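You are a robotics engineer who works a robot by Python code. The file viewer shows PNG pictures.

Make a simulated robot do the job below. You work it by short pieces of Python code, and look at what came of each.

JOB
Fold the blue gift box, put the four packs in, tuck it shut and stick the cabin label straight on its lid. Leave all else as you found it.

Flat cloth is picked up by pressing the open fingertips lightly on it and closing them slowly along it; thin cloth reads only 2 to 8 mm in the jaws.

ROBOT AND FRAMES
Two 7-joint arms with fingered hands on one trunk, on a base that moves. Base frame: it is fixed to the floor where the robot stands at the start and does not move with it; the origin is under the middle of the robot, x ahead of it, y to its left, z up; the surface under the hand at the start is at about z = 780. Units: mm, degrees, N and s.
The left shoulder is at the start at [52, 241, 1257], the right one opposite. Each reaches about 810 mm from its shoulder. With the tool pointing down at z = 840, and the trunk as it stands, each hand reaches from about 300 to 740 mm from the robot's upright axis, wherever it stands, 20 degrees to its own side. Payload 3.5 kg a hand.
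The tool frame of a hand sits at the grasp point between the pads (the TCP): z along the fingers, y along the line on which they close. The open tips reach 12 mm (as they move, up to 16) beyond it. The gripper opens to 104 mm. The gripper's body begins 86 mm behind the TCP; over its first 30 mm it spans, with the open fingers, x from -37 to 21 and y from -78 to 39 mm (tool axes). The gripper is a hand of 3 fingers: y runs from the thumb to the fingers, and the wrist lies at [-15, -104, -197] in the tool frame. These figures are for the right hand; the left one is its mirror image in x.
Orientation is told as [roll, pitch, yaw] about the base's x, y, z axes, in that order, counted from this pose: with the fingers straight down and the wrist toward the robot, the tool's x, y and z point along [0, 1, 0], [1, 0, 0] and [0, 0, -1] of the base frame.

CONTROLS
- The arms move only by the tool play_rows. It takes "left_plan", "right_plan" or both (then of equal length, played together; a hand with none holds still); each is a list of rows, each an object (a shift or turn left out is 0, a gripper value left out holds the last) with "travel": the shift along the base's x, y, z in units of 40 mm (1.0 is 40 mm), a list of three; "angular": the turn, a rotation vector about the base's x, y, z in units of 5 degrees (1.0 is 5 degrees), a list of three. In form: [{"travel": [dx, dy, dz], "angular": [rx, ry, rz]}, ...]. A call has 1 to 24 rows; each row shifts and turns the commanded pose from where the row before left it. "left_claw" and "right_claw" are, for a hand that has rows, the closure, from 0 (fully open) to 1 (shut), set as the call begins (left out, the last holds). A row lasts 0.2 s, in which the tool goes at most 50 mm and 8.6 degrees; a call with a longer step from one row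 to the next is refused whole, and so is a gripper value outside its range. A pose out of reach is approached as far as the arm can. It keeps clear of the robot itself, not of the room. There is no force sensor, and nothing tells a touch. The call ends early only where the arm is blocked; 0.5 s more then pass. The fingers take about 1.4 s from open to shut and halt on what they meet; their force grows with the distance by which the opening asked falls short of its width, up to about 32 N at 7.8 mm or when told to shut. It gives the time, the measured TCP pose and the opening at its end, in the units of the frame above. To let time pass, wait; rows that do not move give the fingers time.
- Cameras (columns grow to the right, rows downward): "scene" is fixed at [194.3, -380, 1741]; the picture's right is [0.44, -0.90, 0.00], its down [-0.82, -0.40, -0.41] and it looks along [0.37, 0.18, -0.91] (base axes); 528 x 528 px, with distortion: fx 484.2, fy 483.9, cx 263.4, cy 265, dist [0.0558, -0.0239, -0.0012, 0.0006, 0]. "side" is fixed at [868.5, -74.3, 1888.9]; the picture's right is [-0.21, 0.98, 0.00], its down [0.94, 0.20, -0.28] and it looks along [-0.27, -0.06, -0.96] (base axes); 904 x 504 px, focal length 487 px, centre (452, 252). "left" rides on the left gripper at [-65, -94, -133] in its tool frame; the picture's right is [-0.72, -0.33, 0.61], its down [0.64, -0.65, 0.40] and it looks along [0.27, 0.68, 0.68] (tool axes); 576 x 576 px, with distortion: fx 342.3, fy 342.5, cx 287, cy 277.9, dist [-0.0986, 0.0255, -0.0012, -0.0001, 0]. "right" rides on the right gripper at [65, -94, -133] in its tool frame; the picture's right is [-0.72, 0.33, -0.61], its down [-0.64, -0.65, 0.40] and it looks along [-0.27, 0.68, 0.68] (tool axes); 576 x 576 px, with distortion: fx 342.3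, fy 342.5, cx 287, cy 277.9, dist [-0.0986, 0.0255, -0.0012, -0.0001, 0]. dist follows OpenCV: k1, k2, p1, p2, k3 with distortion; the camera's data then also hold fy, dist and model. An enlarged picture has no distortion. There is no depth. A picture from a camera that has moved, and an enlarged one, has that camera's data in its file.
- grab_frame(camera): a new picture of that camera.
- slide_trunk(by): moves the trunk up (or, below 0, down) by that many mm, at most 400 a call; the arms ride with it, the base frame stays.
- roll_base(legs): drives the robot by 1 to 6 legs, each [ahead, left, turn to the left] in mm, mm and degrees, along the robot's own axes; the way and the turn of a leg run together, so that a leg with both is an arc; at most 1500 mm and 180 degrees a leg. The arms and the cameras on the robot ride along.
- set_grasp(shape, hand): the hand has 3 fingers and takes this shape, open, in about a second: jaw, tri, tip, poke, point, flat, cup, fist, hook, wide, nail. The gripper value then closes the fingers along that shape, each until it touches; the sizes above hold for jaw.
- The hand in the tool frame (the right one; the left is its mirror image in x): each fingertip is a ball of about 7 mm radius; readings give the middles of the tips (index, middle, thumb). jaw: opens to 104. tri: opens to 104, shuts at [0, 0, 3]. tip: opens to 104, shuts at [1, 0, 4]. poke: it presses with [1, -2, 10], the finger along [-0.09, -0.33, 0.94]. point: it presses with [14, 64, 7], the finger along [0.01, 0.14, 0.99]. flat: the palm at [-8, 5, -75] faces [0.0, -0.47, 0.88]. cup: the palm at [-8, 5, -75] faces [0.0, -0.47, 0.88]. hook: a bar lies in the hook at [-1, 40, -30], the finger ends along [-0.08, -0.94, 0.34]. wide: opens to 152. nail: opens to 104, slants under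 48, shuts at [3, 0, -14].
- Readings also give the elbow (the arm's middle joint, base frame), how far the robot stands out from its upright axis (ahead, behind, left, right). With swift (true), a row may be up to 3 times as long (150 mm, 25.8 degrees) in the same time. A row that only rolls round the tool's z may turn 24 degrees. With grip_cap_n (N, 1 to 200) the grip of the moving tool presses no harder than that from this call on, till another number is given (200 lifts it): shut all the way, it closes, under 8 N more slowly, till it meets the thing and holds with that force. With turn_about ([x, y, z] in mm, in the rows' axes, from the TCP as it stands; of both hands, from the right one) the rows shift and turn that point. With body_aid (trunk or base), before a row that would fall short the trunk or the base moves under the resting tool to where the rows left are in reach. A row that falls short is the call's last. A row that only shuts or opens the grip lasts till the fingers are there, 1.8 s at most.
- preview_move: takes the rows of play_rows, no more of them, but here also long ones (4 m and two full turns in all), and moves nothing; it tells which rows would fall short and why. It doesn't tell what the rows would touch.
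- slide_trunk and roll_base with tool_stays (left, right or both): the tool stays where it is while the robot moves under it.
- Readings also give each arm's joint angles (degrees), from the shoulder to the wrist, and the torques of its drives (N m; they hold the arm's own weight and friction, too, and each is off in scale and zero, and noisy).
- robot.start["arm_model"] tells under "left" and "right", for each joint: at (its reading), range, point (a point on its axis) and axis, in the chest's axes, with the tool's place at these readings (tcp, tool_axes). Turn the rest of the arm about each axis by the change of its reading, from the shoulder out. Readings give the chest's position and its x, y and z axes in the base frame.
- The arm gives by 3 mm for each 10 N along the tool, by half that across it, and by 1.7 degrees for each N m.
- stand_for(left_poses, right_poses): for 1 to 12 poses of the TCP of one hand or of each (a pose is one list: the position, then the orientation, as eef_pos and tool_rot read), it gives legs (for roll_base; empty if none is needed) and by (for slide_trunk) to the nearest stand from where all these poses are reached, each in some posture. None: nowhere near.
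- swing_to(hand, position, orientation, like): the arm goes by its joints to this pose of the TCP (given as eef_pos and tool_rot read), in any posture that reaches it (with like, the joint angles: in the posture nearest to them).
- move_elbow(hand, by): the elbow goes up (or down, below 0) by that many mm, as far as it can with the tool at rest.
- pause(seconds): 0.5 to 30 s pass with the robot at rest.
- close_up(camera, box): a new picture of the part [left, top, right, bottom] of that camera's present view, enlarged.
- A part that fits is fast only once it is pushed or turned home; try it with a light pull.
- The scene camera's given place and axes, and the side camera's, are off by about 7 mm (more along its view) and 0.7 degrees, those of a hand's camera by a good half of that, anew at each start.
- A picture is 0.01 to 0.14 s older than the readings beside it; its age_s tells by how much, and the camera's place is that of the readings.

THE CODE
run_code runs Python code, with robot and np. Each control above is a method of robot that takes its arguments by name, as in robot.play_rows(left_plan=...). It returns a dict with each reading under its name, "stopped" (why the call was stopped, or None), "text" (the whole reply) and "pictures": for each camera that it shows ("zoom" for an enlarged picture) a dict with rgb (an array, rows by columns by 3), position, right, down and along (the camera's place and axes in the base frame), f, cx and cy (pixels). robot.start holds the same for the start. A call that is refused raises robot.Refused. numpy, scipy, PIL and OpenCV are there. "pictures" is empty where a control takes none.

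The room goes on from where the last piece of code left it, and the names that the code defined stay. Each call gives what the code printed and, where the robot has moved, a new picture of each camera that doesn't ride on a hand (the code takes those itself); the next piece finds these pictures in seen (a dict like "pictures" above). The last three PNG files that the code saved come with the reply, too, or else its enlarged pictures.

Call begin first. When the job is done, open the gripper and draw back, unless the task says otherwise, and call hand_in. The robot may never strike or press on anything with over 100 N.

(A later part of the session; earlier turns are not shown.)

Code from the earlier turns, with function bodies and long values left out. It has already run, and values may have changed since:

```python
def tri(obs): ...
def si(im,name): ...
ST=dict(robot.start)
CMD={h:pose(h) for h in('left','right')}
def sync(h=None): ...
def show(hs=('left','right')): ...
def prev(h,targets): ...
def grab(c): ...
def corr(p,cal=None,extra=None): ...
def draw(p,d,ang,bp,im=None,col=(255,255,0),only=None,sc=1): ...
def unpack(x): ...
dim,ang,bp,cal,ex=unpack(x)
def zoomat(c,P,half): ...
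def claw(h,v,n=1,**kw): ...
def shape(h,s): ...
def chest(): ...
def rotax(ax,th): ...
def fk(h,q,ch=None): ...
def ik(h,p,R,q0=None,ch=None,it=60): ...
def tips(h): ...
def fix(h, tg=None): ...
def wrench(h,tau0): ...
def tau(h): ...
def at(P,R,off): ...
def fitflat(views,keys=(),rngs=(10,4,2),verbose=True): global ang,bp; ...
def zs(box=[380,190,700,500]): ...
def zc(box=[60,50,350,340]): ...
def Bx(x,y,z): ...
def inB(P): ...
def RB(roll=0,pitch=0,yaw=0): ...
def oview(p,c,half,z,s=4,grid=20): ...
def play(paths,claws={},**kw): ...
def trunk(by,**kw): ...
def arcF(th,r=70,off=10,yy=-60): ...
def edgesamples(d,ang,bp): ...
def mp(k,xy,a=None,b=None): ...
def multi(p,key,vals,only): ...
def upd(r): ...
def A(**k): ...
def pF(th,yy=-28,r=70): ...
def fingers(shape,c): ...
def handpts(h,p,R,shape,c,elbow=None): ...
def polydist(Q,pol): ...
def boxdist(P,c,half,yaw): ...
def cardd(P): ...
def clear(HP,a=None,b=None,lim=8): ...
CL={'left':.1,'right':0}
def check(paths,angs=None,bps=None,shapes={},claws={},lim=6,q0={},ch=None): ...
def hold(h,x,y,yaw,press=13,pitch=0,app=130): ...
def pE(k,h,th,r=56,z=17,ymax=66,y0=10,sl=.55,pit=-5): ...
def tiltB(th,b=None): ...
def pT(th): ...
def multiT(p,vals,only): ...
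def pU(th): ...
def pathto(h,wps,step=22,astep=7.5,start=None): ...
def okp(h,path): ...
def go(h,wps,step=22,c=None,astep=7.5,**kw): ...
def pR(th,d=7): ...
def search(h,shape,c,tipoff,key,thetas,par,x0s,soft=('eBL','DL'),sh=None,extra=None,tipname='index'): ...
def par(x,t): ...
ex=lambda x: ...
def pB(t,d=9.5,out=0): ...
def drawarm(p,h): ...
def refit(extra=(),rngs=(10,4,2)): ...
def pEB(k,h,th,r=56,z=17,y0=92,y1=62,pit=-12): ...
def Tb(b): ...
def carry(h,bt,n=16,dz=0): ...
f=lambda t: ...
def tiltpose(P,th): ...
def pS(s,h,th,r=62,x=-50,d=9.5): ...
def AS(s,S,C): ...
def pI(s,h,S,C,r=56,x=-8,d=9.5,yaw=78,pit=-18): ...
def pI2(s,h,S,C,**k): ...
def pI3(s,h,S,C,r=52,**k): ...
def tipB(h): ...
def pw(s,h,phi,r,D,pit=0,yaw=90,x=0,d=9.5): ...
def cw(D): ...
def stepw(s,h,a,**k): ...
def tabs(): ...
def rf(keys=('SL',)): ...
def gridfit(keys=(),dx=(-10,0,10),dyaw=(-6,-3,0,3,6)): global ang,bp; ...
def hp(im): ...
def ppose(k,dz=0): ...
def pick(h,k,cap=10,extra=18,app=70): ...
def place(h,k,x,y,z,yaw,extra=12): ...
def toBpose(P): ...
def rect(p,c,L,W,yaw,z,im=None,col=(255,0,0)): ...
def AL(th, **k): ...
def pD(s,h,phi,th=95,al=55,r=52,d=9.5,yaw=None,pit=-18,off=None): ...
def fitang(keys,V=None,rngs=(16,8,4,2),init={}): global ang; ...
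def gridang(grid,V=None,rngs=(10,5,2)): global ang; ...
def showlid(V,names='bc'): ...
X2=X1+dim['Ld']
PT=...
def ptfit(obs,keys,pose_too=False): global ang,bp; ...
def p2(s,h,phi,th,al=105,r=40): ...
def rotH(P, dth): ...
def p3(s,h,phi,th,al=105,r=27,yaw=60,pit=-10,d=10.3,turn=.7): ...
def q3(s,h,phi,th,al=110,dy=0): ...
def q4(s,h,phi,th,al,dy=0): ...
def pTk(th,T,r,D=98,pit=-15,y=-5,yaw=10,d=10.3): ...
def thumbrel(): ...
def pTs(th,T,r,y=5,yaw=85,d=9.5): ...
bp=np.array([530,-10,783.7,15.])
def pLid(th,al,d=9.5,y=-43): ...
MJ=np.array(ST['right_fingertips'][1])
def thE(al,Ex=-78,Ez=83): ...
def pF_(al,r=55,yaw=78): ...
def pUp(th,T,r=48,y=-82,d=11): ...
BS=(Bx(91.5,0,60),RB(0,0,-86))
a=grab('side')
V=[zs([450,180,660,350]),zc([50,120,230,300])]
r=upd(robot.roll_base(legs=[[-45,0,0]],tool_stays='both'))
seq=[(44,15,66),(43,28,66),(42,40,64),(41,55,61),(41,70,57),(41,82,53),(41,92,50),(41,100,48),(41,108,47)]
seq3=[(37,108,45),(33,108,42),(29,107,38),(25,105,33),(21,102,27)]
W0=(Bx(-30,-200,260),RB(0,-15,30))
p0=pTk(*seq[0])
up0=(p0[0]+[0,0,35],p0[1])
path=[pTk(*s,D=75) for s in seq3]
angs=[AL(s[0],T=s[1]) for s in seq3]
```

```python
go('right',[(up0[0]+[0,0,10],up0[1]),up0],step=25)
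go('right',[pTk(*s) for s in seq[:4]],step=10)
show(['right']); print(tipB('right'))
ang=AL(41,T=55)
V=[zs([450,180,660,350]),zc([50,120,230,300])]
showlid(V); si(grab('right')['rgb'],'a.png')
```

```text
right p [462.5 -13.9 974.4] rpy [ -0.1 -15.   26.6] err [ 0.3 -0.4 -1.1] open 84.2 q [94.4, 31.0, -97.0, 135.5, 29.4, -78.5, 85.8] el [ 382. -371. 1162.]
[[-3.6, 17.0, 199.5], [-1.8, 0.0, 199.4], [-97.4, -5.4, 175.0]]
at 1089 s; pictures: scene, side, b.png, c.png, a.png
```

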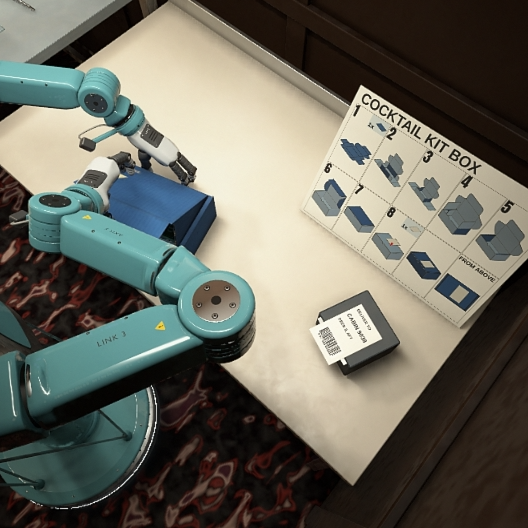

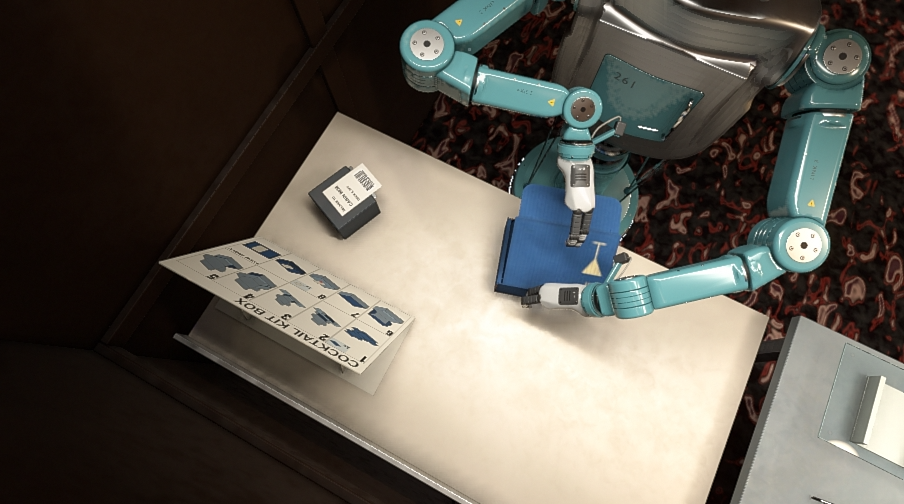

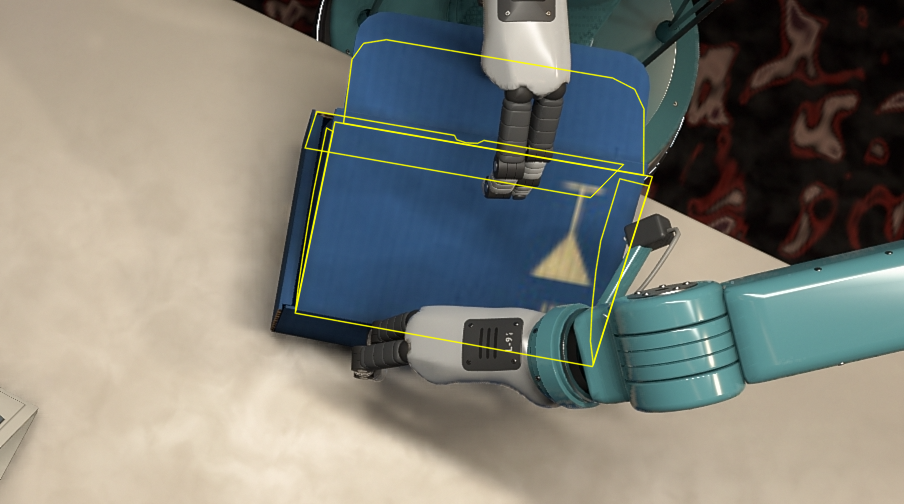

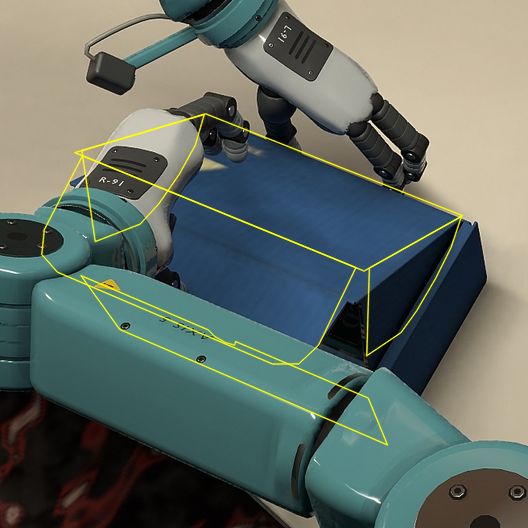

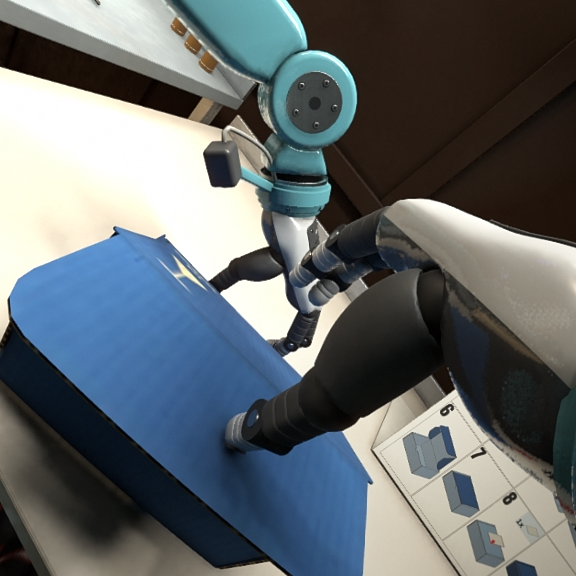

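```python
print(PT)
V=[zs([450,180,660,350]),zc([50,120,230,300])]
rp=grab('right')
ptfit([(V[0],'KR',(336,109)),(V[1],'KR',(358,302)),(V[0],'KL',(644,164))],['lid'])
# T from thumb contact
th=180-ang['B']-ang['lid']; C=np.array([78.4-149.9*np.cos(np.radians(th)),82.7+149.9*np.sin(np.radians(th))]); t=np.array(tipB('right')[2])[[0,2]]
d=t-C; print(th,C,d,'T',th-(np.degrees(np.arctan2(d[1],-d[0]))-np.degrees(np.arcsin(9/np.linalg.norm(d)))))
ang['T']=th-(np.degrees(np.arctan2(d[1],-d[0]))-np.degrees(np.arcsin(9/np.linalg.norm(d))))
showlid(V); si(draw(rp,dim,ang,bp,only=['lid','DL','DR','T','F']),'a.png')
```

```text
{'DRc': ('DR', (np.float64(276.1663150908666), np.float64(-180.31623064825197), -1)), 'DLc': ('DL', (np.float64(276.1663150908666), np.float64(180.31623064825197), -1)), 'DRm': ('DR', (np.float64(225.1663150908666), np.float64(-180.31623064825197), -1)), 'DLm': ('DL', (np.float64(225.1663150908666), np.float64(180.31623064825197), -1)), 'KL': ('lid', (np.float64(309.0184661574393), 107.5, -1)), 'KR': ('lid', (np.float64(309.0184661574393), -107.5, -1)), 'FL': ('F', (np.float64(-159.1663150908666), 115.3, -1)), 'FR': ('F', (np.float64(-159.1663150908666), -115.3, -1)), 'FRb': ('base', (-76.4, -117.7, -1)), 'T1': ('T', (np.float64(363.49048687901166), np.float64(101.60488230186955), -1)), 'T2': ('T', (np.float64(378.99048687901166), np.float64(95.10488230186955), -1)), 'T3': ('T', (np.float64(385.49048687901166), np.float64(79.60488230186955), -1)), 'FLb': ('base', (-76.4, 117.7, -1)), 'SLb': ('SL', (78, 202.60000000000002, -1)), 'SLf': ('SL', (-78, 202.60000000000002, -1)), 'SRb': ('SR', (78, -202.60000000000002, -1)), 'SRf': ('SR', (-78, -202.60000000000002, -1)), 'bBR': ('base', (78, -119.5, -2)), 'bBL': ('base', (78, 119.5, -2)), 'bFR': ('base', (-78, -119.5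, -2)), 'bFL': ('base', (-78, 119.5, -2)), 'T2r': ('T', (np.float64(378.99048687901166), np.float64(-95.10488230186955), -1))}
{'lid': 59.8} theta 31.6 bp [511.4  -1.7 783.7  16.9] res [-2.   2.9  0.   1.   0.4  1.4]
31.59094442816815 [-49.28627991 161.22530753] [-48.11372009  13.77469247] T 25.974795955199916
at 1089 s; pictures: b.png, c.png, a.png
```

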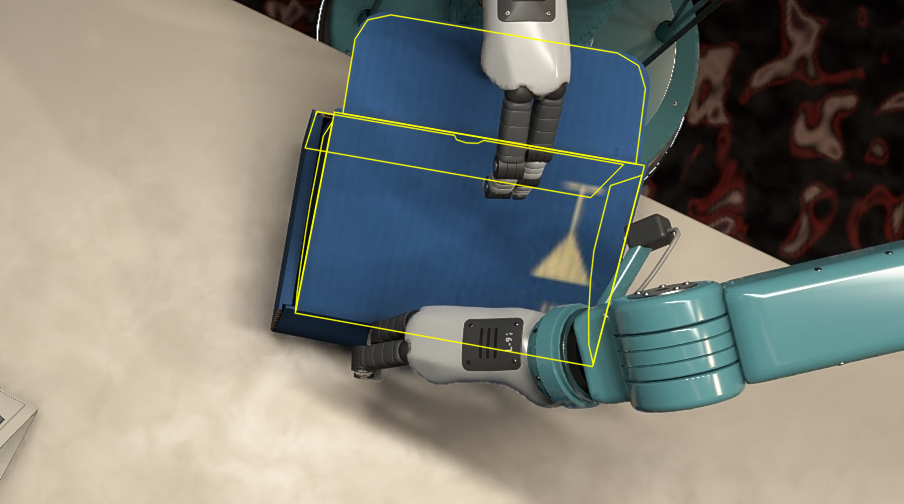

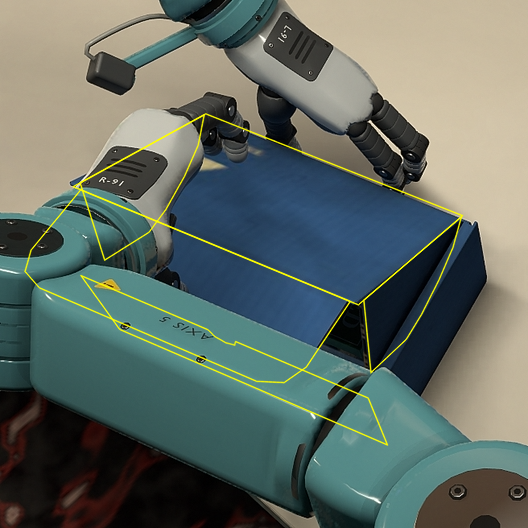

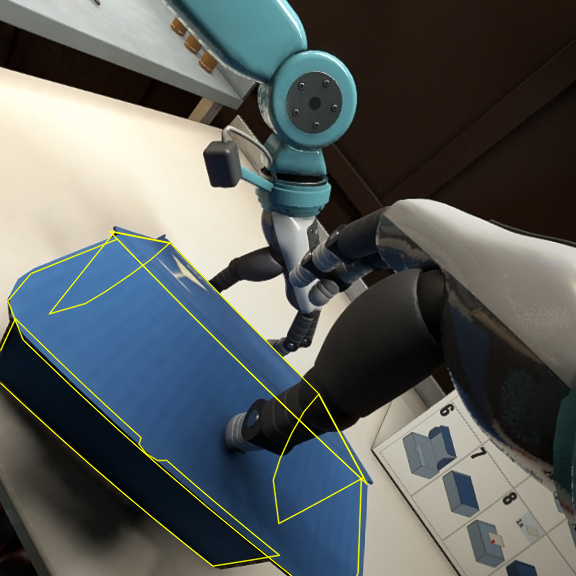

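```python
def Tcurve(th,off=1.5):
    C=np.array([78.4-149.9*np.cos(np.radians(th)),82.7+149.9*np.sin(np.radians(th))]); E=np.array([-80.2,82.7])
    d=C-E; a=np.degrees(np.arctan2(d[1],d[0])-np.arcsin(off/np.linalg.norm(d))); return a+th,np.linalg.norm(d)
for th in (2,3,4,5,6,8,10,12,15,18,21,24,27,29,30,31): print(th,np.round(Tcurve(th),1))
print(inB(mp('T',(X2+30,0,0),AL(5,T=60))),inB(mp('T',(X2+30,0,-10),AL(5,T=60))), inB(mp('F',(-159.166,0,0))) if False else '')
print(inB(mp('F',(-159.166,50,0),ang)),inB(mp('F',(-159.166,50,-2.5),ang)),inB(mp('lid',(X2,0,0),AL(0))),inB(mp('lid',(X2,0,-2.5),AL(0))))
```

```text
2 [24.3 10.2]
3 [37.1 11.9]
4 [46.9 13.8]
5 [54.3 16. ]
6 [60.  18.3]
8 [68.3 23.2]
10 [74.1 28.2]
12 [78.4 33.4]
15 [83.3 41.2]
18 [87.2 49. ]
21 [90.3 56.9]
24 [93.1 64.7]
27 [95.6 72.5]
29 [97.2 77.7]
30 [97.9 80.3]
31 [98.7 82.9]
[-8.80822648e+01  2.17216630e-14  7.11886637e+01] [-9.62737852e+01  8.80746774e-15  7.69244281e+01] 
[-77.35440308  50.          82.72076527] [-79.85425042  50.          82.69313725] [-7.14452044e+01  2.39651266e-14  8.27027495e+01] [-7.14452044e+01  2.39651266e-14  8.52027495e+01]
at 1089 s; pictures: none, as the robot has not moved
```

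```python
for c in (0,.2): print(c,{k:np.round(v,0).tolist() for k,v in fingers('jaw',c).items()})
seqA=[(31,26,42),(22,26,42),(12,26,42),(4,28,42),(3,42,40),(4,53,39),(5,60,38),(6.5,67,36.5),(8,72,35)]
seqB=[(10,77.5,33.5),(12,81.5,32),(15,86,30.5),(18,89.5,29.5),(21,92.5,28.5),(24,95,28),(27,98,27),(30,101,26),(33,106,25),(34,110,25)]
for D,c,pit in((119,0,-15),(98,.2,-20)):
    path=[pTk(*s,D=D,pit=pit) for s in seqA+seqB]; angs=[AL(s[0],T=s[1]) for s in seqA+seqB]
    print(prev('right',path).split('\n')[0])
    Lsave=CMD['left']
    check({'right':path},angs,claws={'right':c},lim=16)
print([inB(mp('T',(X2+s[2],0,-10.3),AL(s[0],T=s[1]))).round(0)[[0,2]].tolist() for s in seqA+seqB])
```

```text
0 {'thumb': [[0.0, -28.0, -100.0], [0.0, -42.0, -58.0], [0.0, -55.0, -22.0], [0.0, -59.0, 1.0]], 'index': [[10.0, 30.0, -85.0], [8.0, 43.0, -42.0], [7.0, 52.0, -17.0], [6.0, 58.0, 3.0]], 'middle': [[-11.0, 35.0, -78.0], [-11.0, 64.0, -42.0], [-11.0, 66.0, -13.0], [-11.0, 59.0, 4.0]]}
0.2 {'thumb': [[0.0, -27.0, -100.0], [0.0, -39.0, -56.0], [0.0, -48.0, -21.0], [0.0, -48.0, 2.0]], 'index': [[10.0, 30.0, -85.0], [8.0, 41.0, -42.0], [7.0, 45.0, -16.0], [6.0, 47.0, 3.0]], 'middle': [[-11.0, 35.0, -78.0], [-11.0, 59.0, -40.0], [-11.0, 58.0, -11.0], [-11.0, 48.0, 4.0]]}
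every row is in reach
Lthumb2-B -1@0; Lthumb3-B -1@0; Lindex2-B -1@0; Lindex3-B -0@0; Lindex2-lid -0@18; Lthumbtip-B -0@0; Lindextip-B 0@0; Lthumb2-lid 0@18; Lthumb3-lid 0@18; Rthumbtip-T 1@18; Rmiddletip-lid 3@6; Rindextip-lid 3@6; Lindex3-lid 4@11; Rthumbtip-F 5@10; Rthumb3-T 7@18; Rthumb2-T 7@18; Lthumbtip-lid 8@17; Rthumb3-lid 9@18; Rthumb2-lid 9@18; Lindex1-lid 10@18; Lpalm-Rmiddletip 10@18; Rthumbtip-lid 11@18; Lindex1-B 11@0; Lindextip-lid 12@17; Lpalm-Rmiddle2 20@14
q end {'right': [73.0, 28.0, -80.0, 125.0, 23.0, -78.0, 66.0]}
every row is in reach
Lthumb2-B -1@0; Lthumb3-B -1@0; Lindex2-B -1@0; Lindex3-B -0@0; Lindex2-lid -0@18; Lthumbtip-B -0@0; Lindextip-B 0@0; Lthumb2-lid 0@18; Lthumb3-lid 0@18; Rthumbtip-T 1@18; Rindextip-lid 3@6; Rmiddletip-lid 3@6; Lindex3-lid 4@11; Rthumbtip-F 5@10; Lthumbtip-lid 8@17; Lindex1-lid 10@18; Lindex1-B 11@0; Lindextip-lid 12@17; Rthumb3-T 12@18; Rthumb2-T 12@18; Rthumbtip-lid 14@18; Rthumb3-lid 15@18; Rthumb2-lid 15@18
q end {'right': [62.0, 29.0, -73.0, 130.0, 13.0, -80.0, 61.0]}
[[-91.0, 174.0], [-103.0, 146.0], [-111.0, 114.0], [-114.0, 85.0], [-109.0, 73.0], [-104.0, 70.0], [-101.0, 71.0], [-97.0, 73.0], [-95.0, 77.0], [-92.0, 82.0], [-89.0, 87.0], [-86.0, 96.0], [-83.0, 104.0], [-80.0, 113.0], [-77.0, 121.0], [-74.0, 129.0], [-70.0, 136.0], [-64.0, 143.0], [-62.0, 145.0]]
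at 1089 s; pictures: scene, side
```

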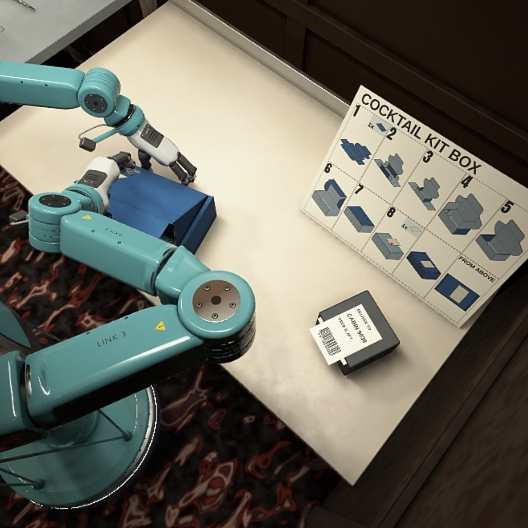

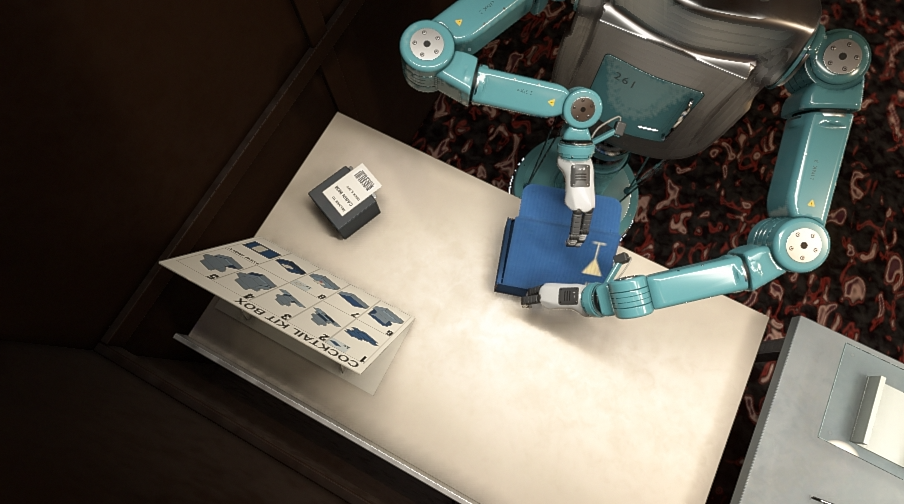

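```python
PK=dict(D=98,pit=-21)
go('right',[(CMD['right'][0]+[0,0,6],None),pTk(33,26,42,**PK)],step=10)
t0=ST['right_joint torques']
go('right',[pTk(*s,**PK) for s in seqA[:4]],step=14)
go('right',[pTk(*s,**PK) for s in seqA[4:]],step=4)
show(); print(tipB('right'),tipB('left'))
ang=AL(8,T=72)
V=[zs([450,180,660,350]),zc([50,120,230,300])]
showlid(V); si(draw(grab('right'),dim,ang,bp,only=['lid','T','F']),'a.png')
```

```text
left p [597.8  25.4 843.5] rpy [  0.1   0.  -69. ] err [-1.1  0.5 -0.2] open 74.9 q [77.6, 22.0, -82.0, 73.8, 85.2, -49.7, -23.5] el [ 379.  328. 1080.]
right p [462.2 -15.4 881.2] rpy [  0.  -20.6  26.7] err [ 0.1 -1.6  0.5] open 81.1 q [81.1, 31.2, -107.5, 131.2, 2.2, -75.1, 91.5] el [ 365. -373. 1090.]
[[-5.4, 15.5, 111.0], [-3.5, -1.4, 110.7], [-94.2, -5.9, 77.9]] [[87.2, -42.5, 55.5], [104.5, -41.0, 55.8], [87.7, 46.5, 57.7]]
at 1095 s; pictures: scene, side, b.png, c.png, a.png
```

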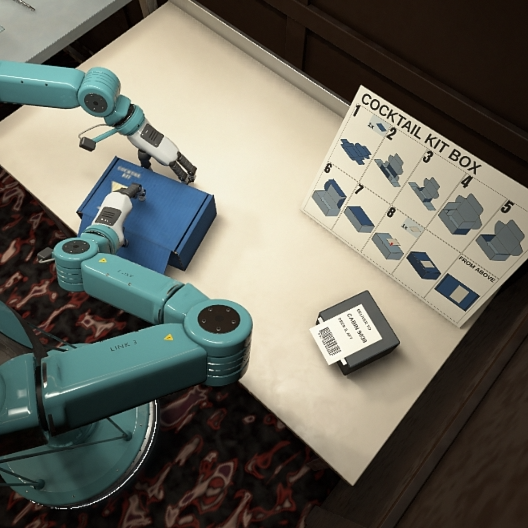

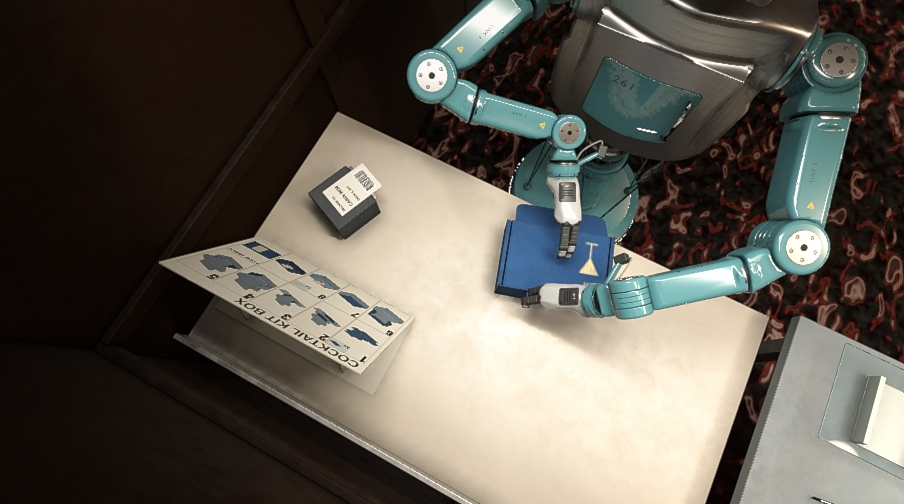

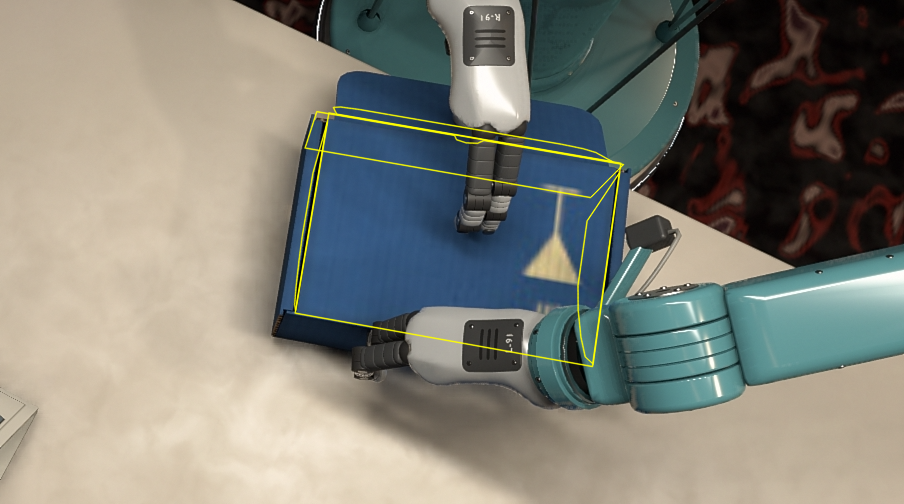

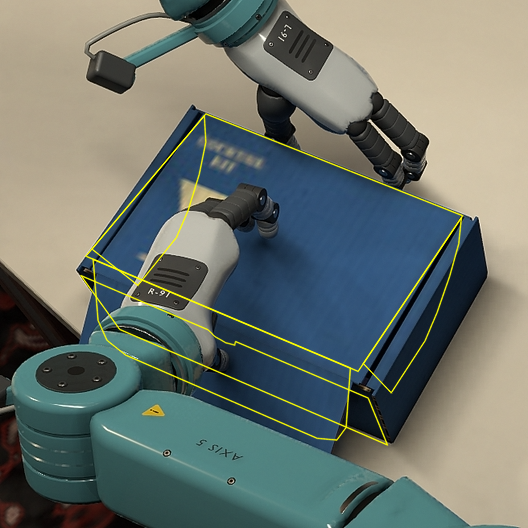

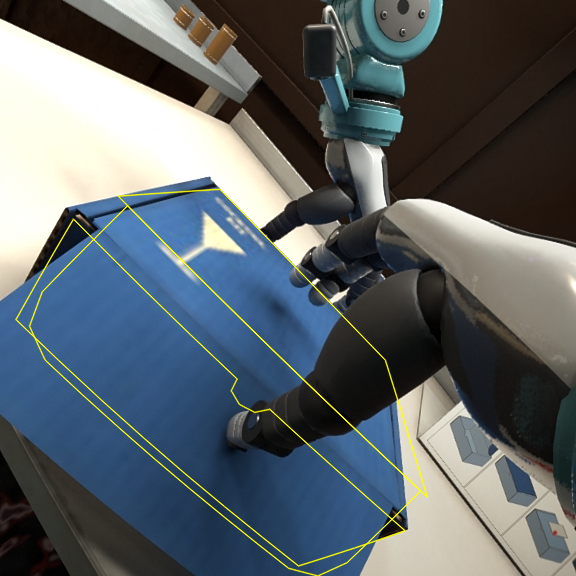

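```python
z1=zoomat('right',Bx(-72,100,82),45); si(z1['rgb'],'a.png')
z2=zoomat('scene',Bx(-72,-100,82),45); si(z2['rgb'],'b.png')
z3=zoomat('side',Bx(-72,-100,82),70); si(z3['rgb'],'c.png')
print(wrench('right',t0))
```

```text
[ 1.20438889  0.38229411 -1.7234676 ]
at 1095 s; pictures: a.png, b.png, c.png
```

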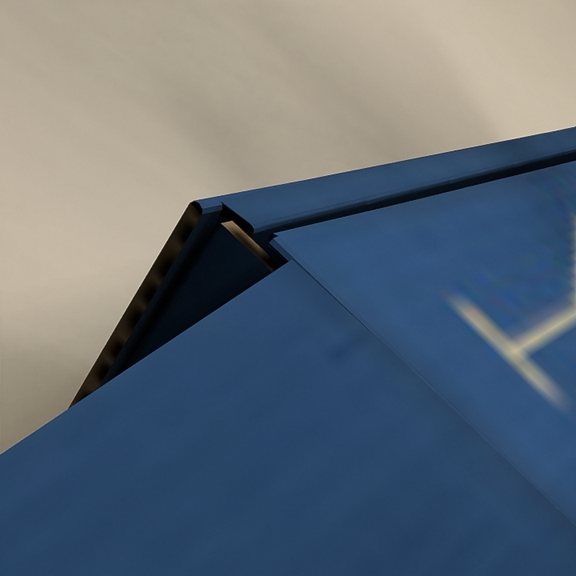

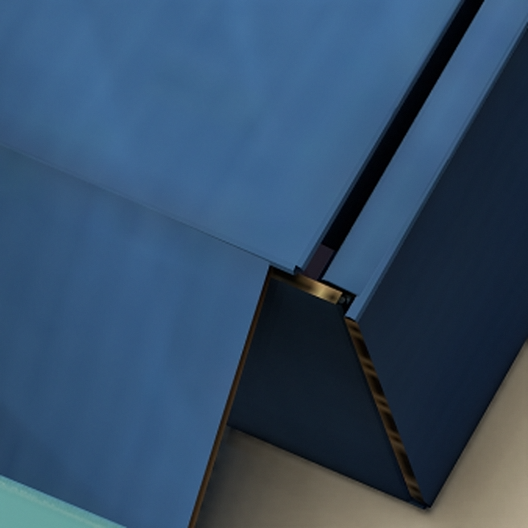

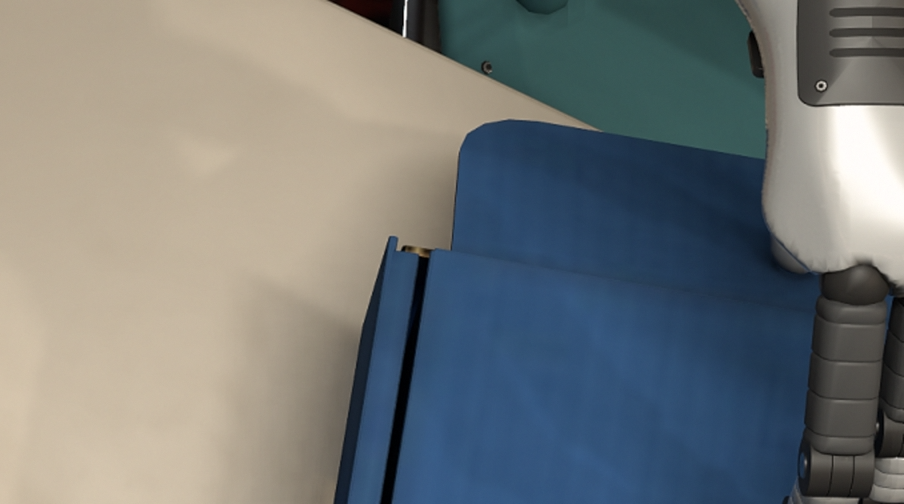

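```python
obs=[(z3,'SRf',(392,237)),(z2,'SRf',(353,319)),(z2,'bFR',(427,507)),(V[0],'SLf',(628,170)),(V[1],'SLf',(80,271)),(V[1],'SLb',(193,105)),(V[1],'SRb',(470,216)),(V[0],'SRb',(284,312)),
(z3,'KR',(432,250)),(z2,'KR',(296,270)),(z1,'KL',(273,235)),(z3,'T2r',(475,127))]
ptfit(obs,['lid','T'],pose_too=True); Rz=Tb(bp)[0]
print(tipB('right'),tipB('left'))
si(draw(z3,dim,ang,bp),'a.png');si(draw(z2,dim,ang,bp),'b.png');si(draw(z1,dim,ang,bp),'c.png')
```

```text
{'lid': 90.6, 'T': 36.6} theta 0.8 bp [5.116e+02 6.000e-01 7.837e+02 1.760e+01] res [  1.4  -7.1  -8.   -2.2  -1.6  12.4   2.2  -7.4  -6.9   1.8  -5.7   1.1
   3.2  -0.6  -0.6   0.8  -1.3   7.2   7.7 -11.5   4.6   7.1   7.6   1.7]
[[-6.1, 13.5, 111.0], [-4.5, -3.5, 110.7], [-95.2, -6.8, 77.9]] [[85.7, -45.8, 55.5], [103.0, -44.5, 55.8], [87.4, 43.3, 57.7]]
at 1095 s; pictures: a.png, b.png, c.png
```

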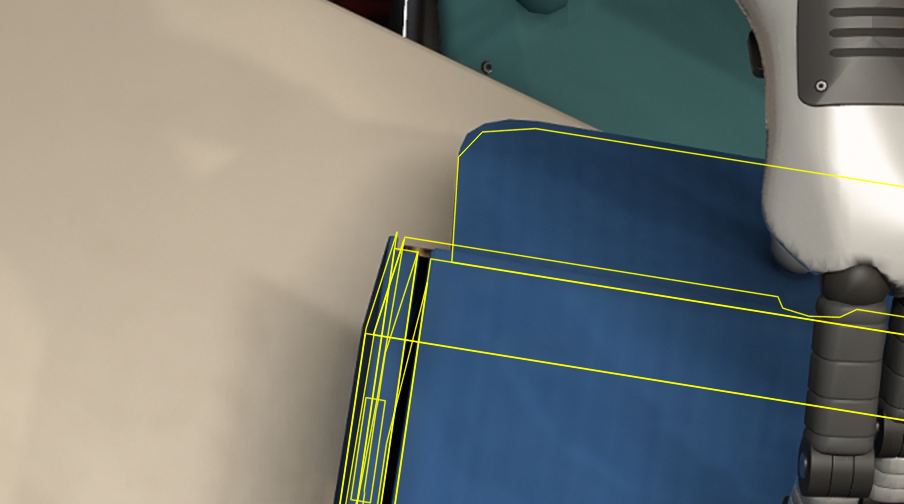

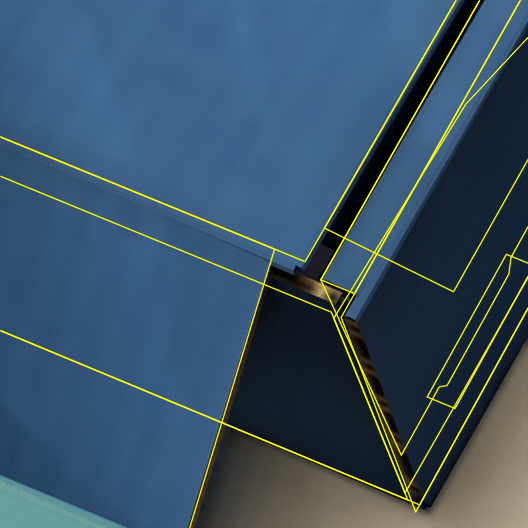

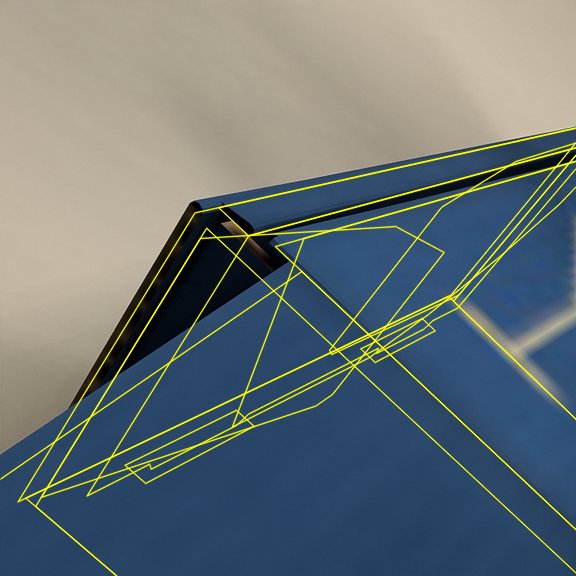

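```python
p=CMD['right'][0]
go('right',[(p+Rz@[-8,0,10],None),(p+Rz@[-10,0,50],None),(Bx(-60,-150,190),RB(0,0,60))],step=22)
claw('right',.8,4); CL['right']=.8
z2=zoomat('scene',Bx(-72,-100,82),45); si(z2['rgb'],'a.png')
V=[zs([450,180,660,350]),zc([50,120,230,300])]
ang=AL(1,T=26); showlid(V)
print(MJ, {k:np.round(v,0).tolist() for k,v in fingers('jaw',.8).items()}); show()
```

```text
[-10.4  18.1   4.2] {'thumb': [[0.0, -26.0, -100.0], [0.0, -30.0, -52.0], [0.0, -27.0, -20.0], [0.0, -17.0, 3.0]], 'index': [[10.0, 29.0, -85.0], [8.0, 28.0, -41.0], [7.0, 22.0, -15.0], [6.0, 16.0, 4.0]], 'middle': [[-11.0, 35.0, -78.0], [-11.0, 43.0, -33.0], [-11.0, 31.0, -7.0], [-11.0, 17.0, 4.0]]}
left p [597.5  25.1 843.5] rpy [  0.1   0.  -68.9] err [-1.4  0.2 -0.2] open 72.7 q [77.6, 22.1, -82.0, 74.1, 84.9, -49.7, -23.0] el [ 378.  329. 1077.]
right p [ 501.1 -161.1  974.3] rpy [ 0.3 -0.1 77.6] err [ 1.1 -0.5  0.6] open 18.6 q [117.1, 52.8, -114.9, 108.4, 119.2, -44.9, -36.1] el [ 307. -465. 1230.]
at 1100 s; pictures: scene, side, a.png, b.png, c.png
```

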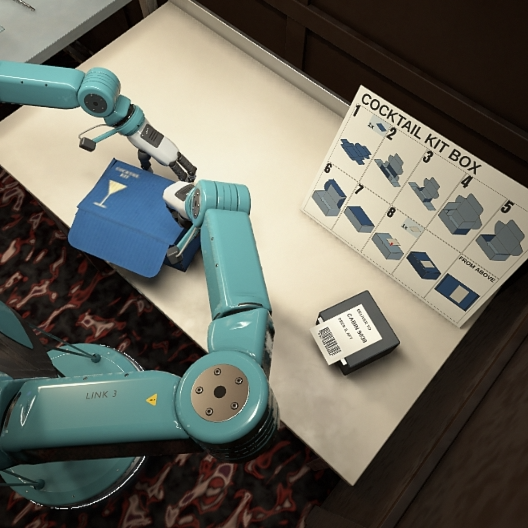

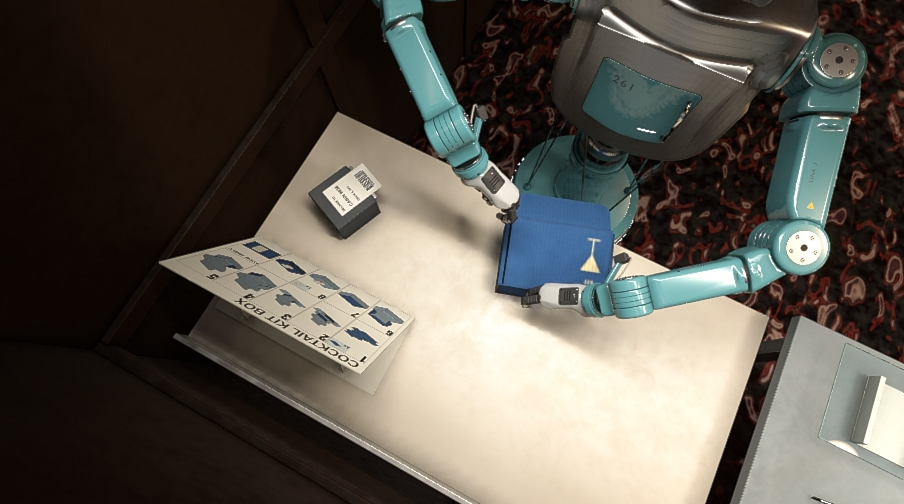

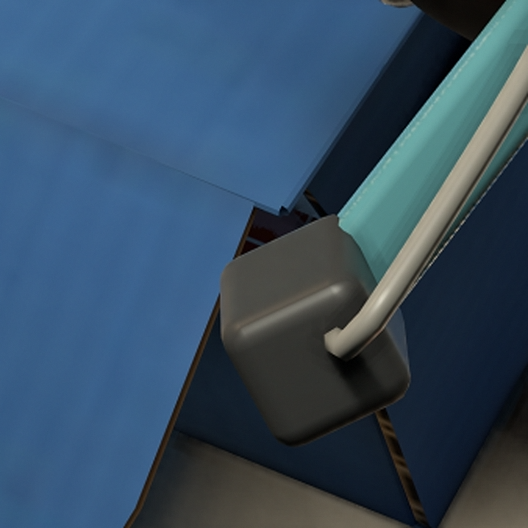

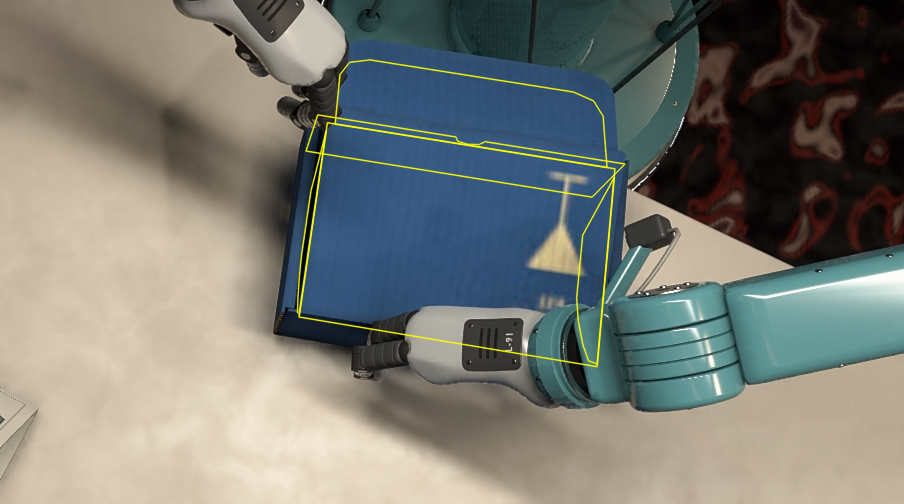

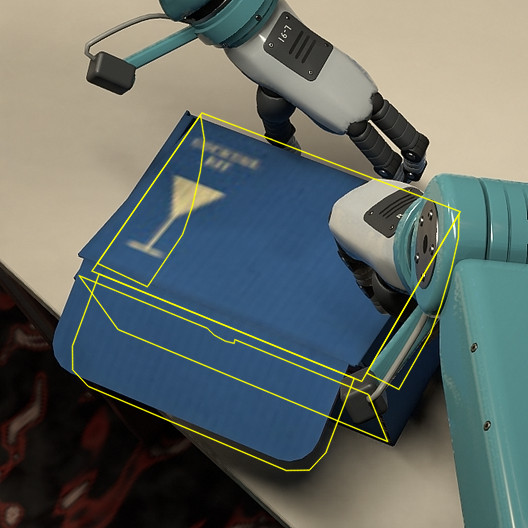

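```python
def pE(x,z,roll=0,y=0,yaw=88):   # middle fingertip centre at box (x,y,z); roll>0 tilts the finger's side to face upward
    R=Rz@rotv([0,-roll,0])@Rz.T@RB(0,0,yaw)
    return at(Bx(x,y,z),R,MJ)
from scipy.spatial.transform import Rotation as Rot_
def rotv(v): return Rot_.from_rotvec(np.radians(v)).as_matrix()
print((Rz.T@pE(-160,30,15)[1]).round(2))
W1=pE(-190,150,0,y=-120)
print(prev('right',[W1,pE(-175,150),pE(-170,40,12),pE(-140,50,12),pE(-110,80,5),pE(-80,95,-5)]))
go('right',[(Bx(-100,-200,190),RB(0,0,85))],step=25)
V=[zs([450,180,660,350]),zc([50,120,230,300])]
si(V[0]['rgb'],'b.png');si(V[1]['rgb'],'c.png'); si(grab('right')['rgb'],'a.png')
```

```text
[[-0.97  0.03  0.26]
 [ 0.03  1.   -0.  ]
 [-0.26  0.01 -0.97]]
every row is in reach
right fingertips at the last pose, as now bent (base frame): [[458.0, 80.0, 881.0], [475.0, 80.0, 880.0], [464.0, 46.0, 882.0]]
at 1101 s; pictures: scene, side, b.png, c.png, a.png
```

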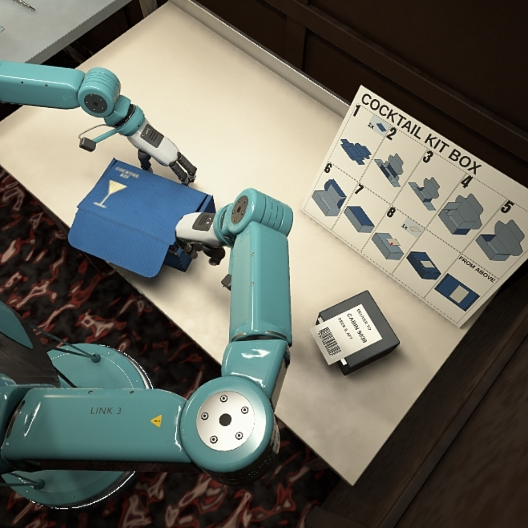

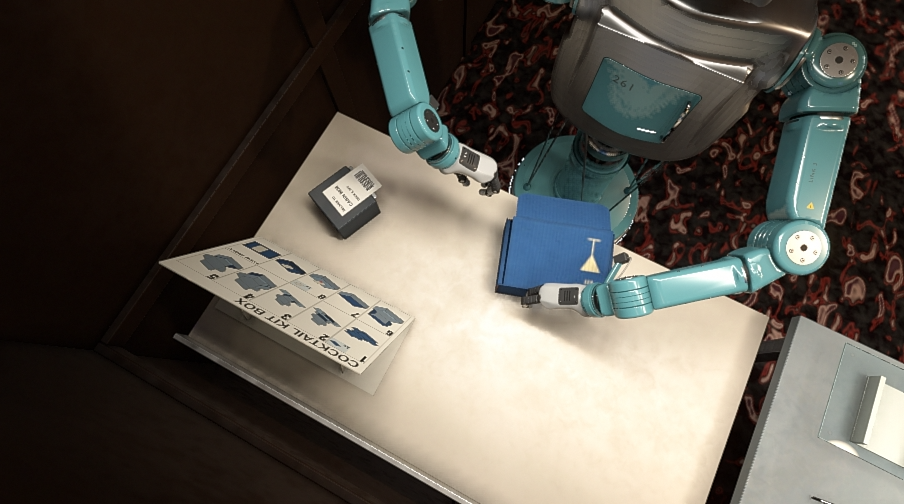

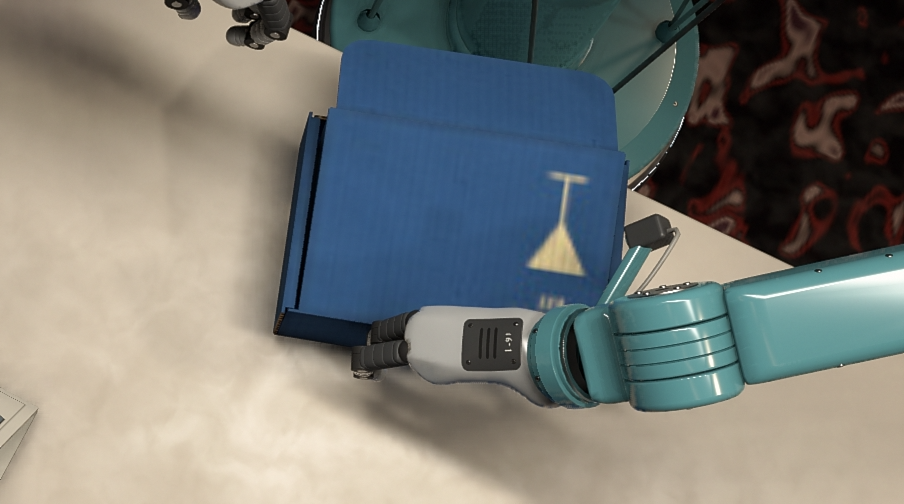

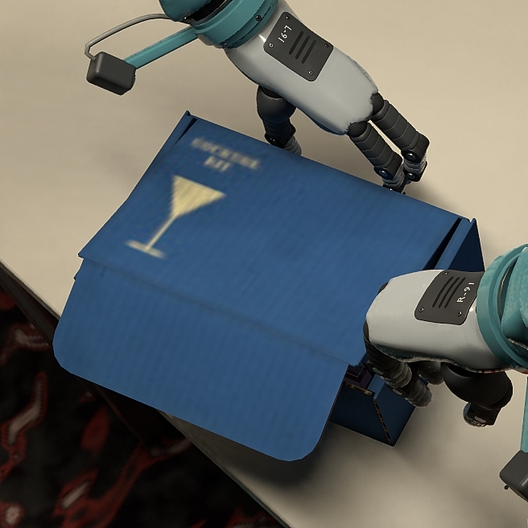

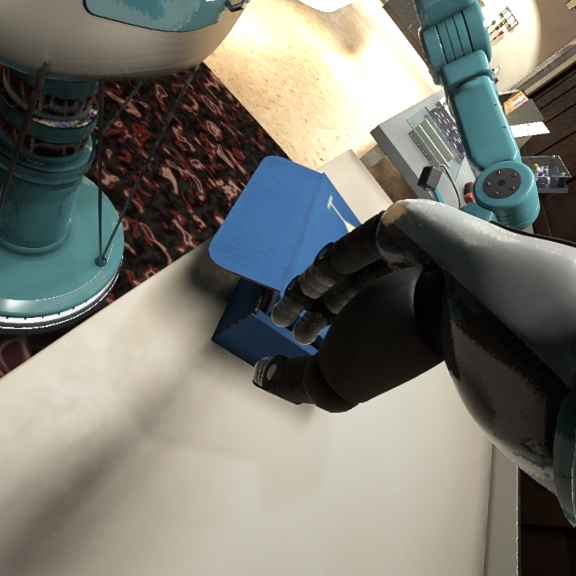

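```python
obs=[(V[0],'SRf',(310,113)),(V[0],'SLf',(628,161)),(V[0],'SRb',(285,308)),(V[0],'bBR',(275,332)),(V[1],'SLb',(188,111)),(V[1],'SRb',(472,218)),(V[1],'SLf',(75,276)),(V[1],'SRf',(376,398)),(V[1],'bFR',(393,445)),
(V[0],'KR',(329,108)),(V[0],'KL',(624,152)),(V[1],'KL',(79,255)),(V[1],'KR',(358,365)),(V[0],'T2',(609,84)),(V[0],'T2r',(349,45)),(V[1],'T2',(56,358)),(V[1],'T2r',(309,456))]
ptfit(obs,['lid','T'],pose_too=True); Rz=Tb(bp)[0]
for n,a,b in(('KR',(329,108),(358,365)),('KL',(624,152),(79,255)),('T2',(609,84),(56,358)),('T2r',(349,45),(309,456))):
    r=tri([(corr(V[0]),a),(corr(V[1]),b)]); print(n,inB(r[0] if isinstance(r,tuple) else r).round(1),inB(mp(*PT[n],ang)).round(1))
print(tipB('left'))
showlid(V)
```

```text
{'lid': 80.8, 'T': 32.7} theta 10.6 bp [509.4  -1.4 783.7  18.2] res [ 0.8 -3.3 -0.1 -3.8 -1.7  2.7 -2.7  2.1 -3.  -0.7  0.7 -0.8 -2.6  2.2
 -2.9  0.2  0.2  3.8 -0.7  3.3 -0.9  3.5  1.1 -1.1  0.1 -1.3 -7.5 -1.3
  2.   0.8  2.1 -2.4 -6.2 -0.1]
KR [ -70.4 -108.1  113. ] [ -68.7 -107.5  111.1]
KL [-70.6 107.  113. ] [-68.7 107.5 111.1]
T2 [-135.3  100.4   79.7] [-134.1   95.1   84.8]
T2r [-133.3  -98.1   86.1] [-134.1  -95.1   84.8]
[[87.5, -45.7, 55.6], [104.9, -44.5, 55.9], [90.0, 43.3, 57.8]]
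at 1101 s; pictures: b.png, c.png
```

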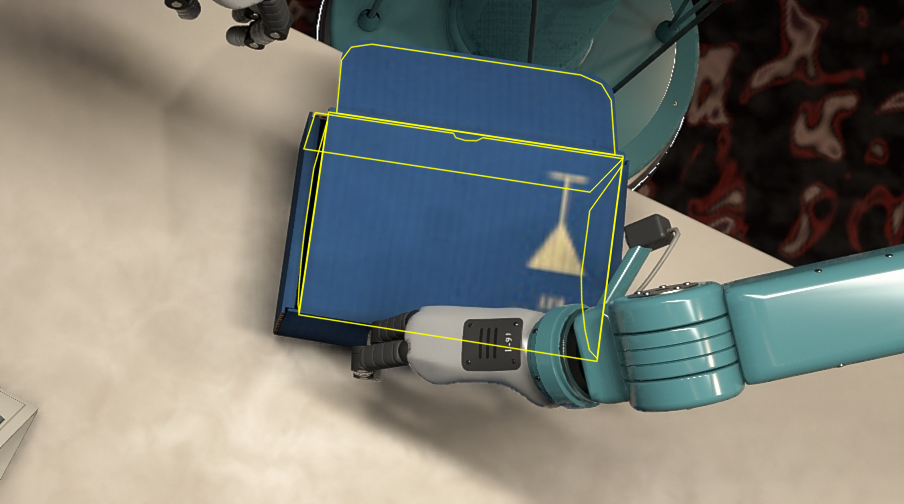

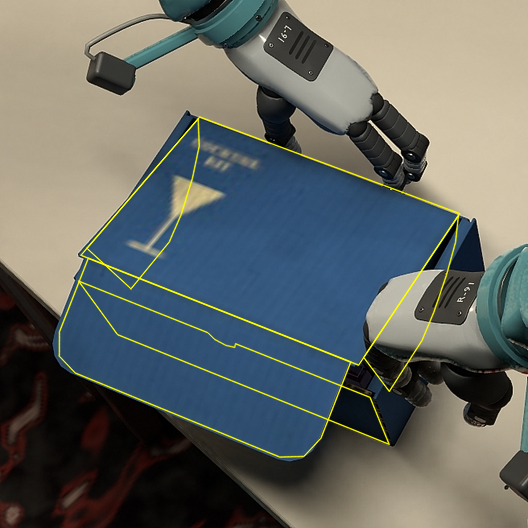

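```python
def tip2ang(x,z,L=151.5,l=77.5):
    c=np.hypot(78.4-x,z-82.7); T=np.degrees(np.arccos((c*c-L*L-l*l)/(2*L*l))); return np.degrees(np.arctan2(z-82.7,78.4-x)+np.arcsin(l*np.sin(np.radians(T))/c)),T
EP=[(-152,66,2),(-140,69,1),(-125,74,0),(-110,81,-1),(-98,89,-2),(-88,94,-3),(-80,95,-3),(-74,95,-3)]
for e in EP: print(e,np.round(tip2ang(e[0]+9,e[1]+15),1))
path=[pE(*e,y=-14) for e in EP]; angs=[AL(*[tip2ang(e[0]+9,e[1]+15)[0]],T=tip2ang(e[0]+9,e[1]+15)[1]) for e in EP]
check({'right':path},angs,claws={'right':.8},lim=12)
appr=[pE(-175,150,0,y=-120),pE(-178,110,0,y=-14),pE(-168,66,2,y=-14)]
check({'right':pathto('right',appr)},[ang],claws={'right':.8},lim=12)
go('right',appr,step=25)
si(draw(zoomat('right',Bx(-142,0,82),70),dim,ang,bp,only=['T','F']),'a.png')
go('right',path[:3],step=4)
show(); print(tipB('right'))
th,T=tip2ang(-116,89); ang=AL(th,T=T)
V=[zs([450,180,660,350]),zc([50,120,230,300])]
showlid(V)
```

```text
(-152, 66, 2) [10.  31.3]
(-140, 69, 1) [17.  50.6]
(-125, 74, 0) [23.5 67.8]
(-110, 81, -1) [29.5 81.7]
(-98, 89, -2) [34.6 91.2]
(-88, 94, -3) [38.2 98.6]
(-80, 95, -3) [ 40.  104.5]
(-74, 95, -3) [ 40.9 109. ]
Rmiddle2-T -0@7; Lindex2-B -0@0; Lindex2-lid 0@7; Lindex3-B 0@0; Rmiddletip-T 1@7; Lindextip-B 1@0; Lthumb2-B 2@0; Lthumb3-B 2@0; Lthumbtip-B 2@0; Lthumb2-lid 3@7; Lthumb3-lid 3@7; Lindex3-lid 4@7; Rmiddle1-T 5@7; Rmiddletip-F 5@6; Rthumbtip-F 8@7; Lindex1-lid 9@7; Lthumbtip-lid 10@6; Rindextip-F 10@7; Rthumb3-T 11@7; Lindex1-B 12@0; Lindextip-lid 12@6
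q end {'right': [76.0, 36.0, -78.0, 103.0, 99.0, -67.0, -45.0]}
Lindex2-B -0@0; Lindex3-B 0@0; Lindextip-B 1@0; Lindex2-lid 1@0; Lthumb2-B 2@0; Lthumb3-B 2@0; Lthumbtip-B 2@0; Lthumb2-lid 4@0; Lthumb3-lid 4@0; Lindex3-lid 4@0; Lthumbtip-lid 10@0; Lindex1-lid 10@0; Lindex1-B 12@0; Lindextip-lid 12@0
q end {'right': [65.0, 49.0, -79.0, 127.0, 83.0, -59.0, -36.0]}
left p [598.9  27.3 843.3] rpy [  0.1   0.  -68.9] err [ 0.   2.5 -0.4] open 72.2 q [77.4, 21.9, -81.9, 73.4, 85.1, -49.6, -23.6] el [ 380.  326. 1079.]
right p [388.6 -75.8 862.8] rpy [  0.3   0.2 106.6] err [-1.6 -1.7  0.9] open 19.8 q [100.7, 39.7, -116.8, 116.5, 108.2, -36.7, -46.4] el [ 360. -415. 1178.]
[[-143.3, -15.5, 74.1], [-125.5, -16.3, 75.0], [-138.9, -50.3, 76.1]]
at 1107 s; pictures: scene, side, a.png, b.png, c.png
```

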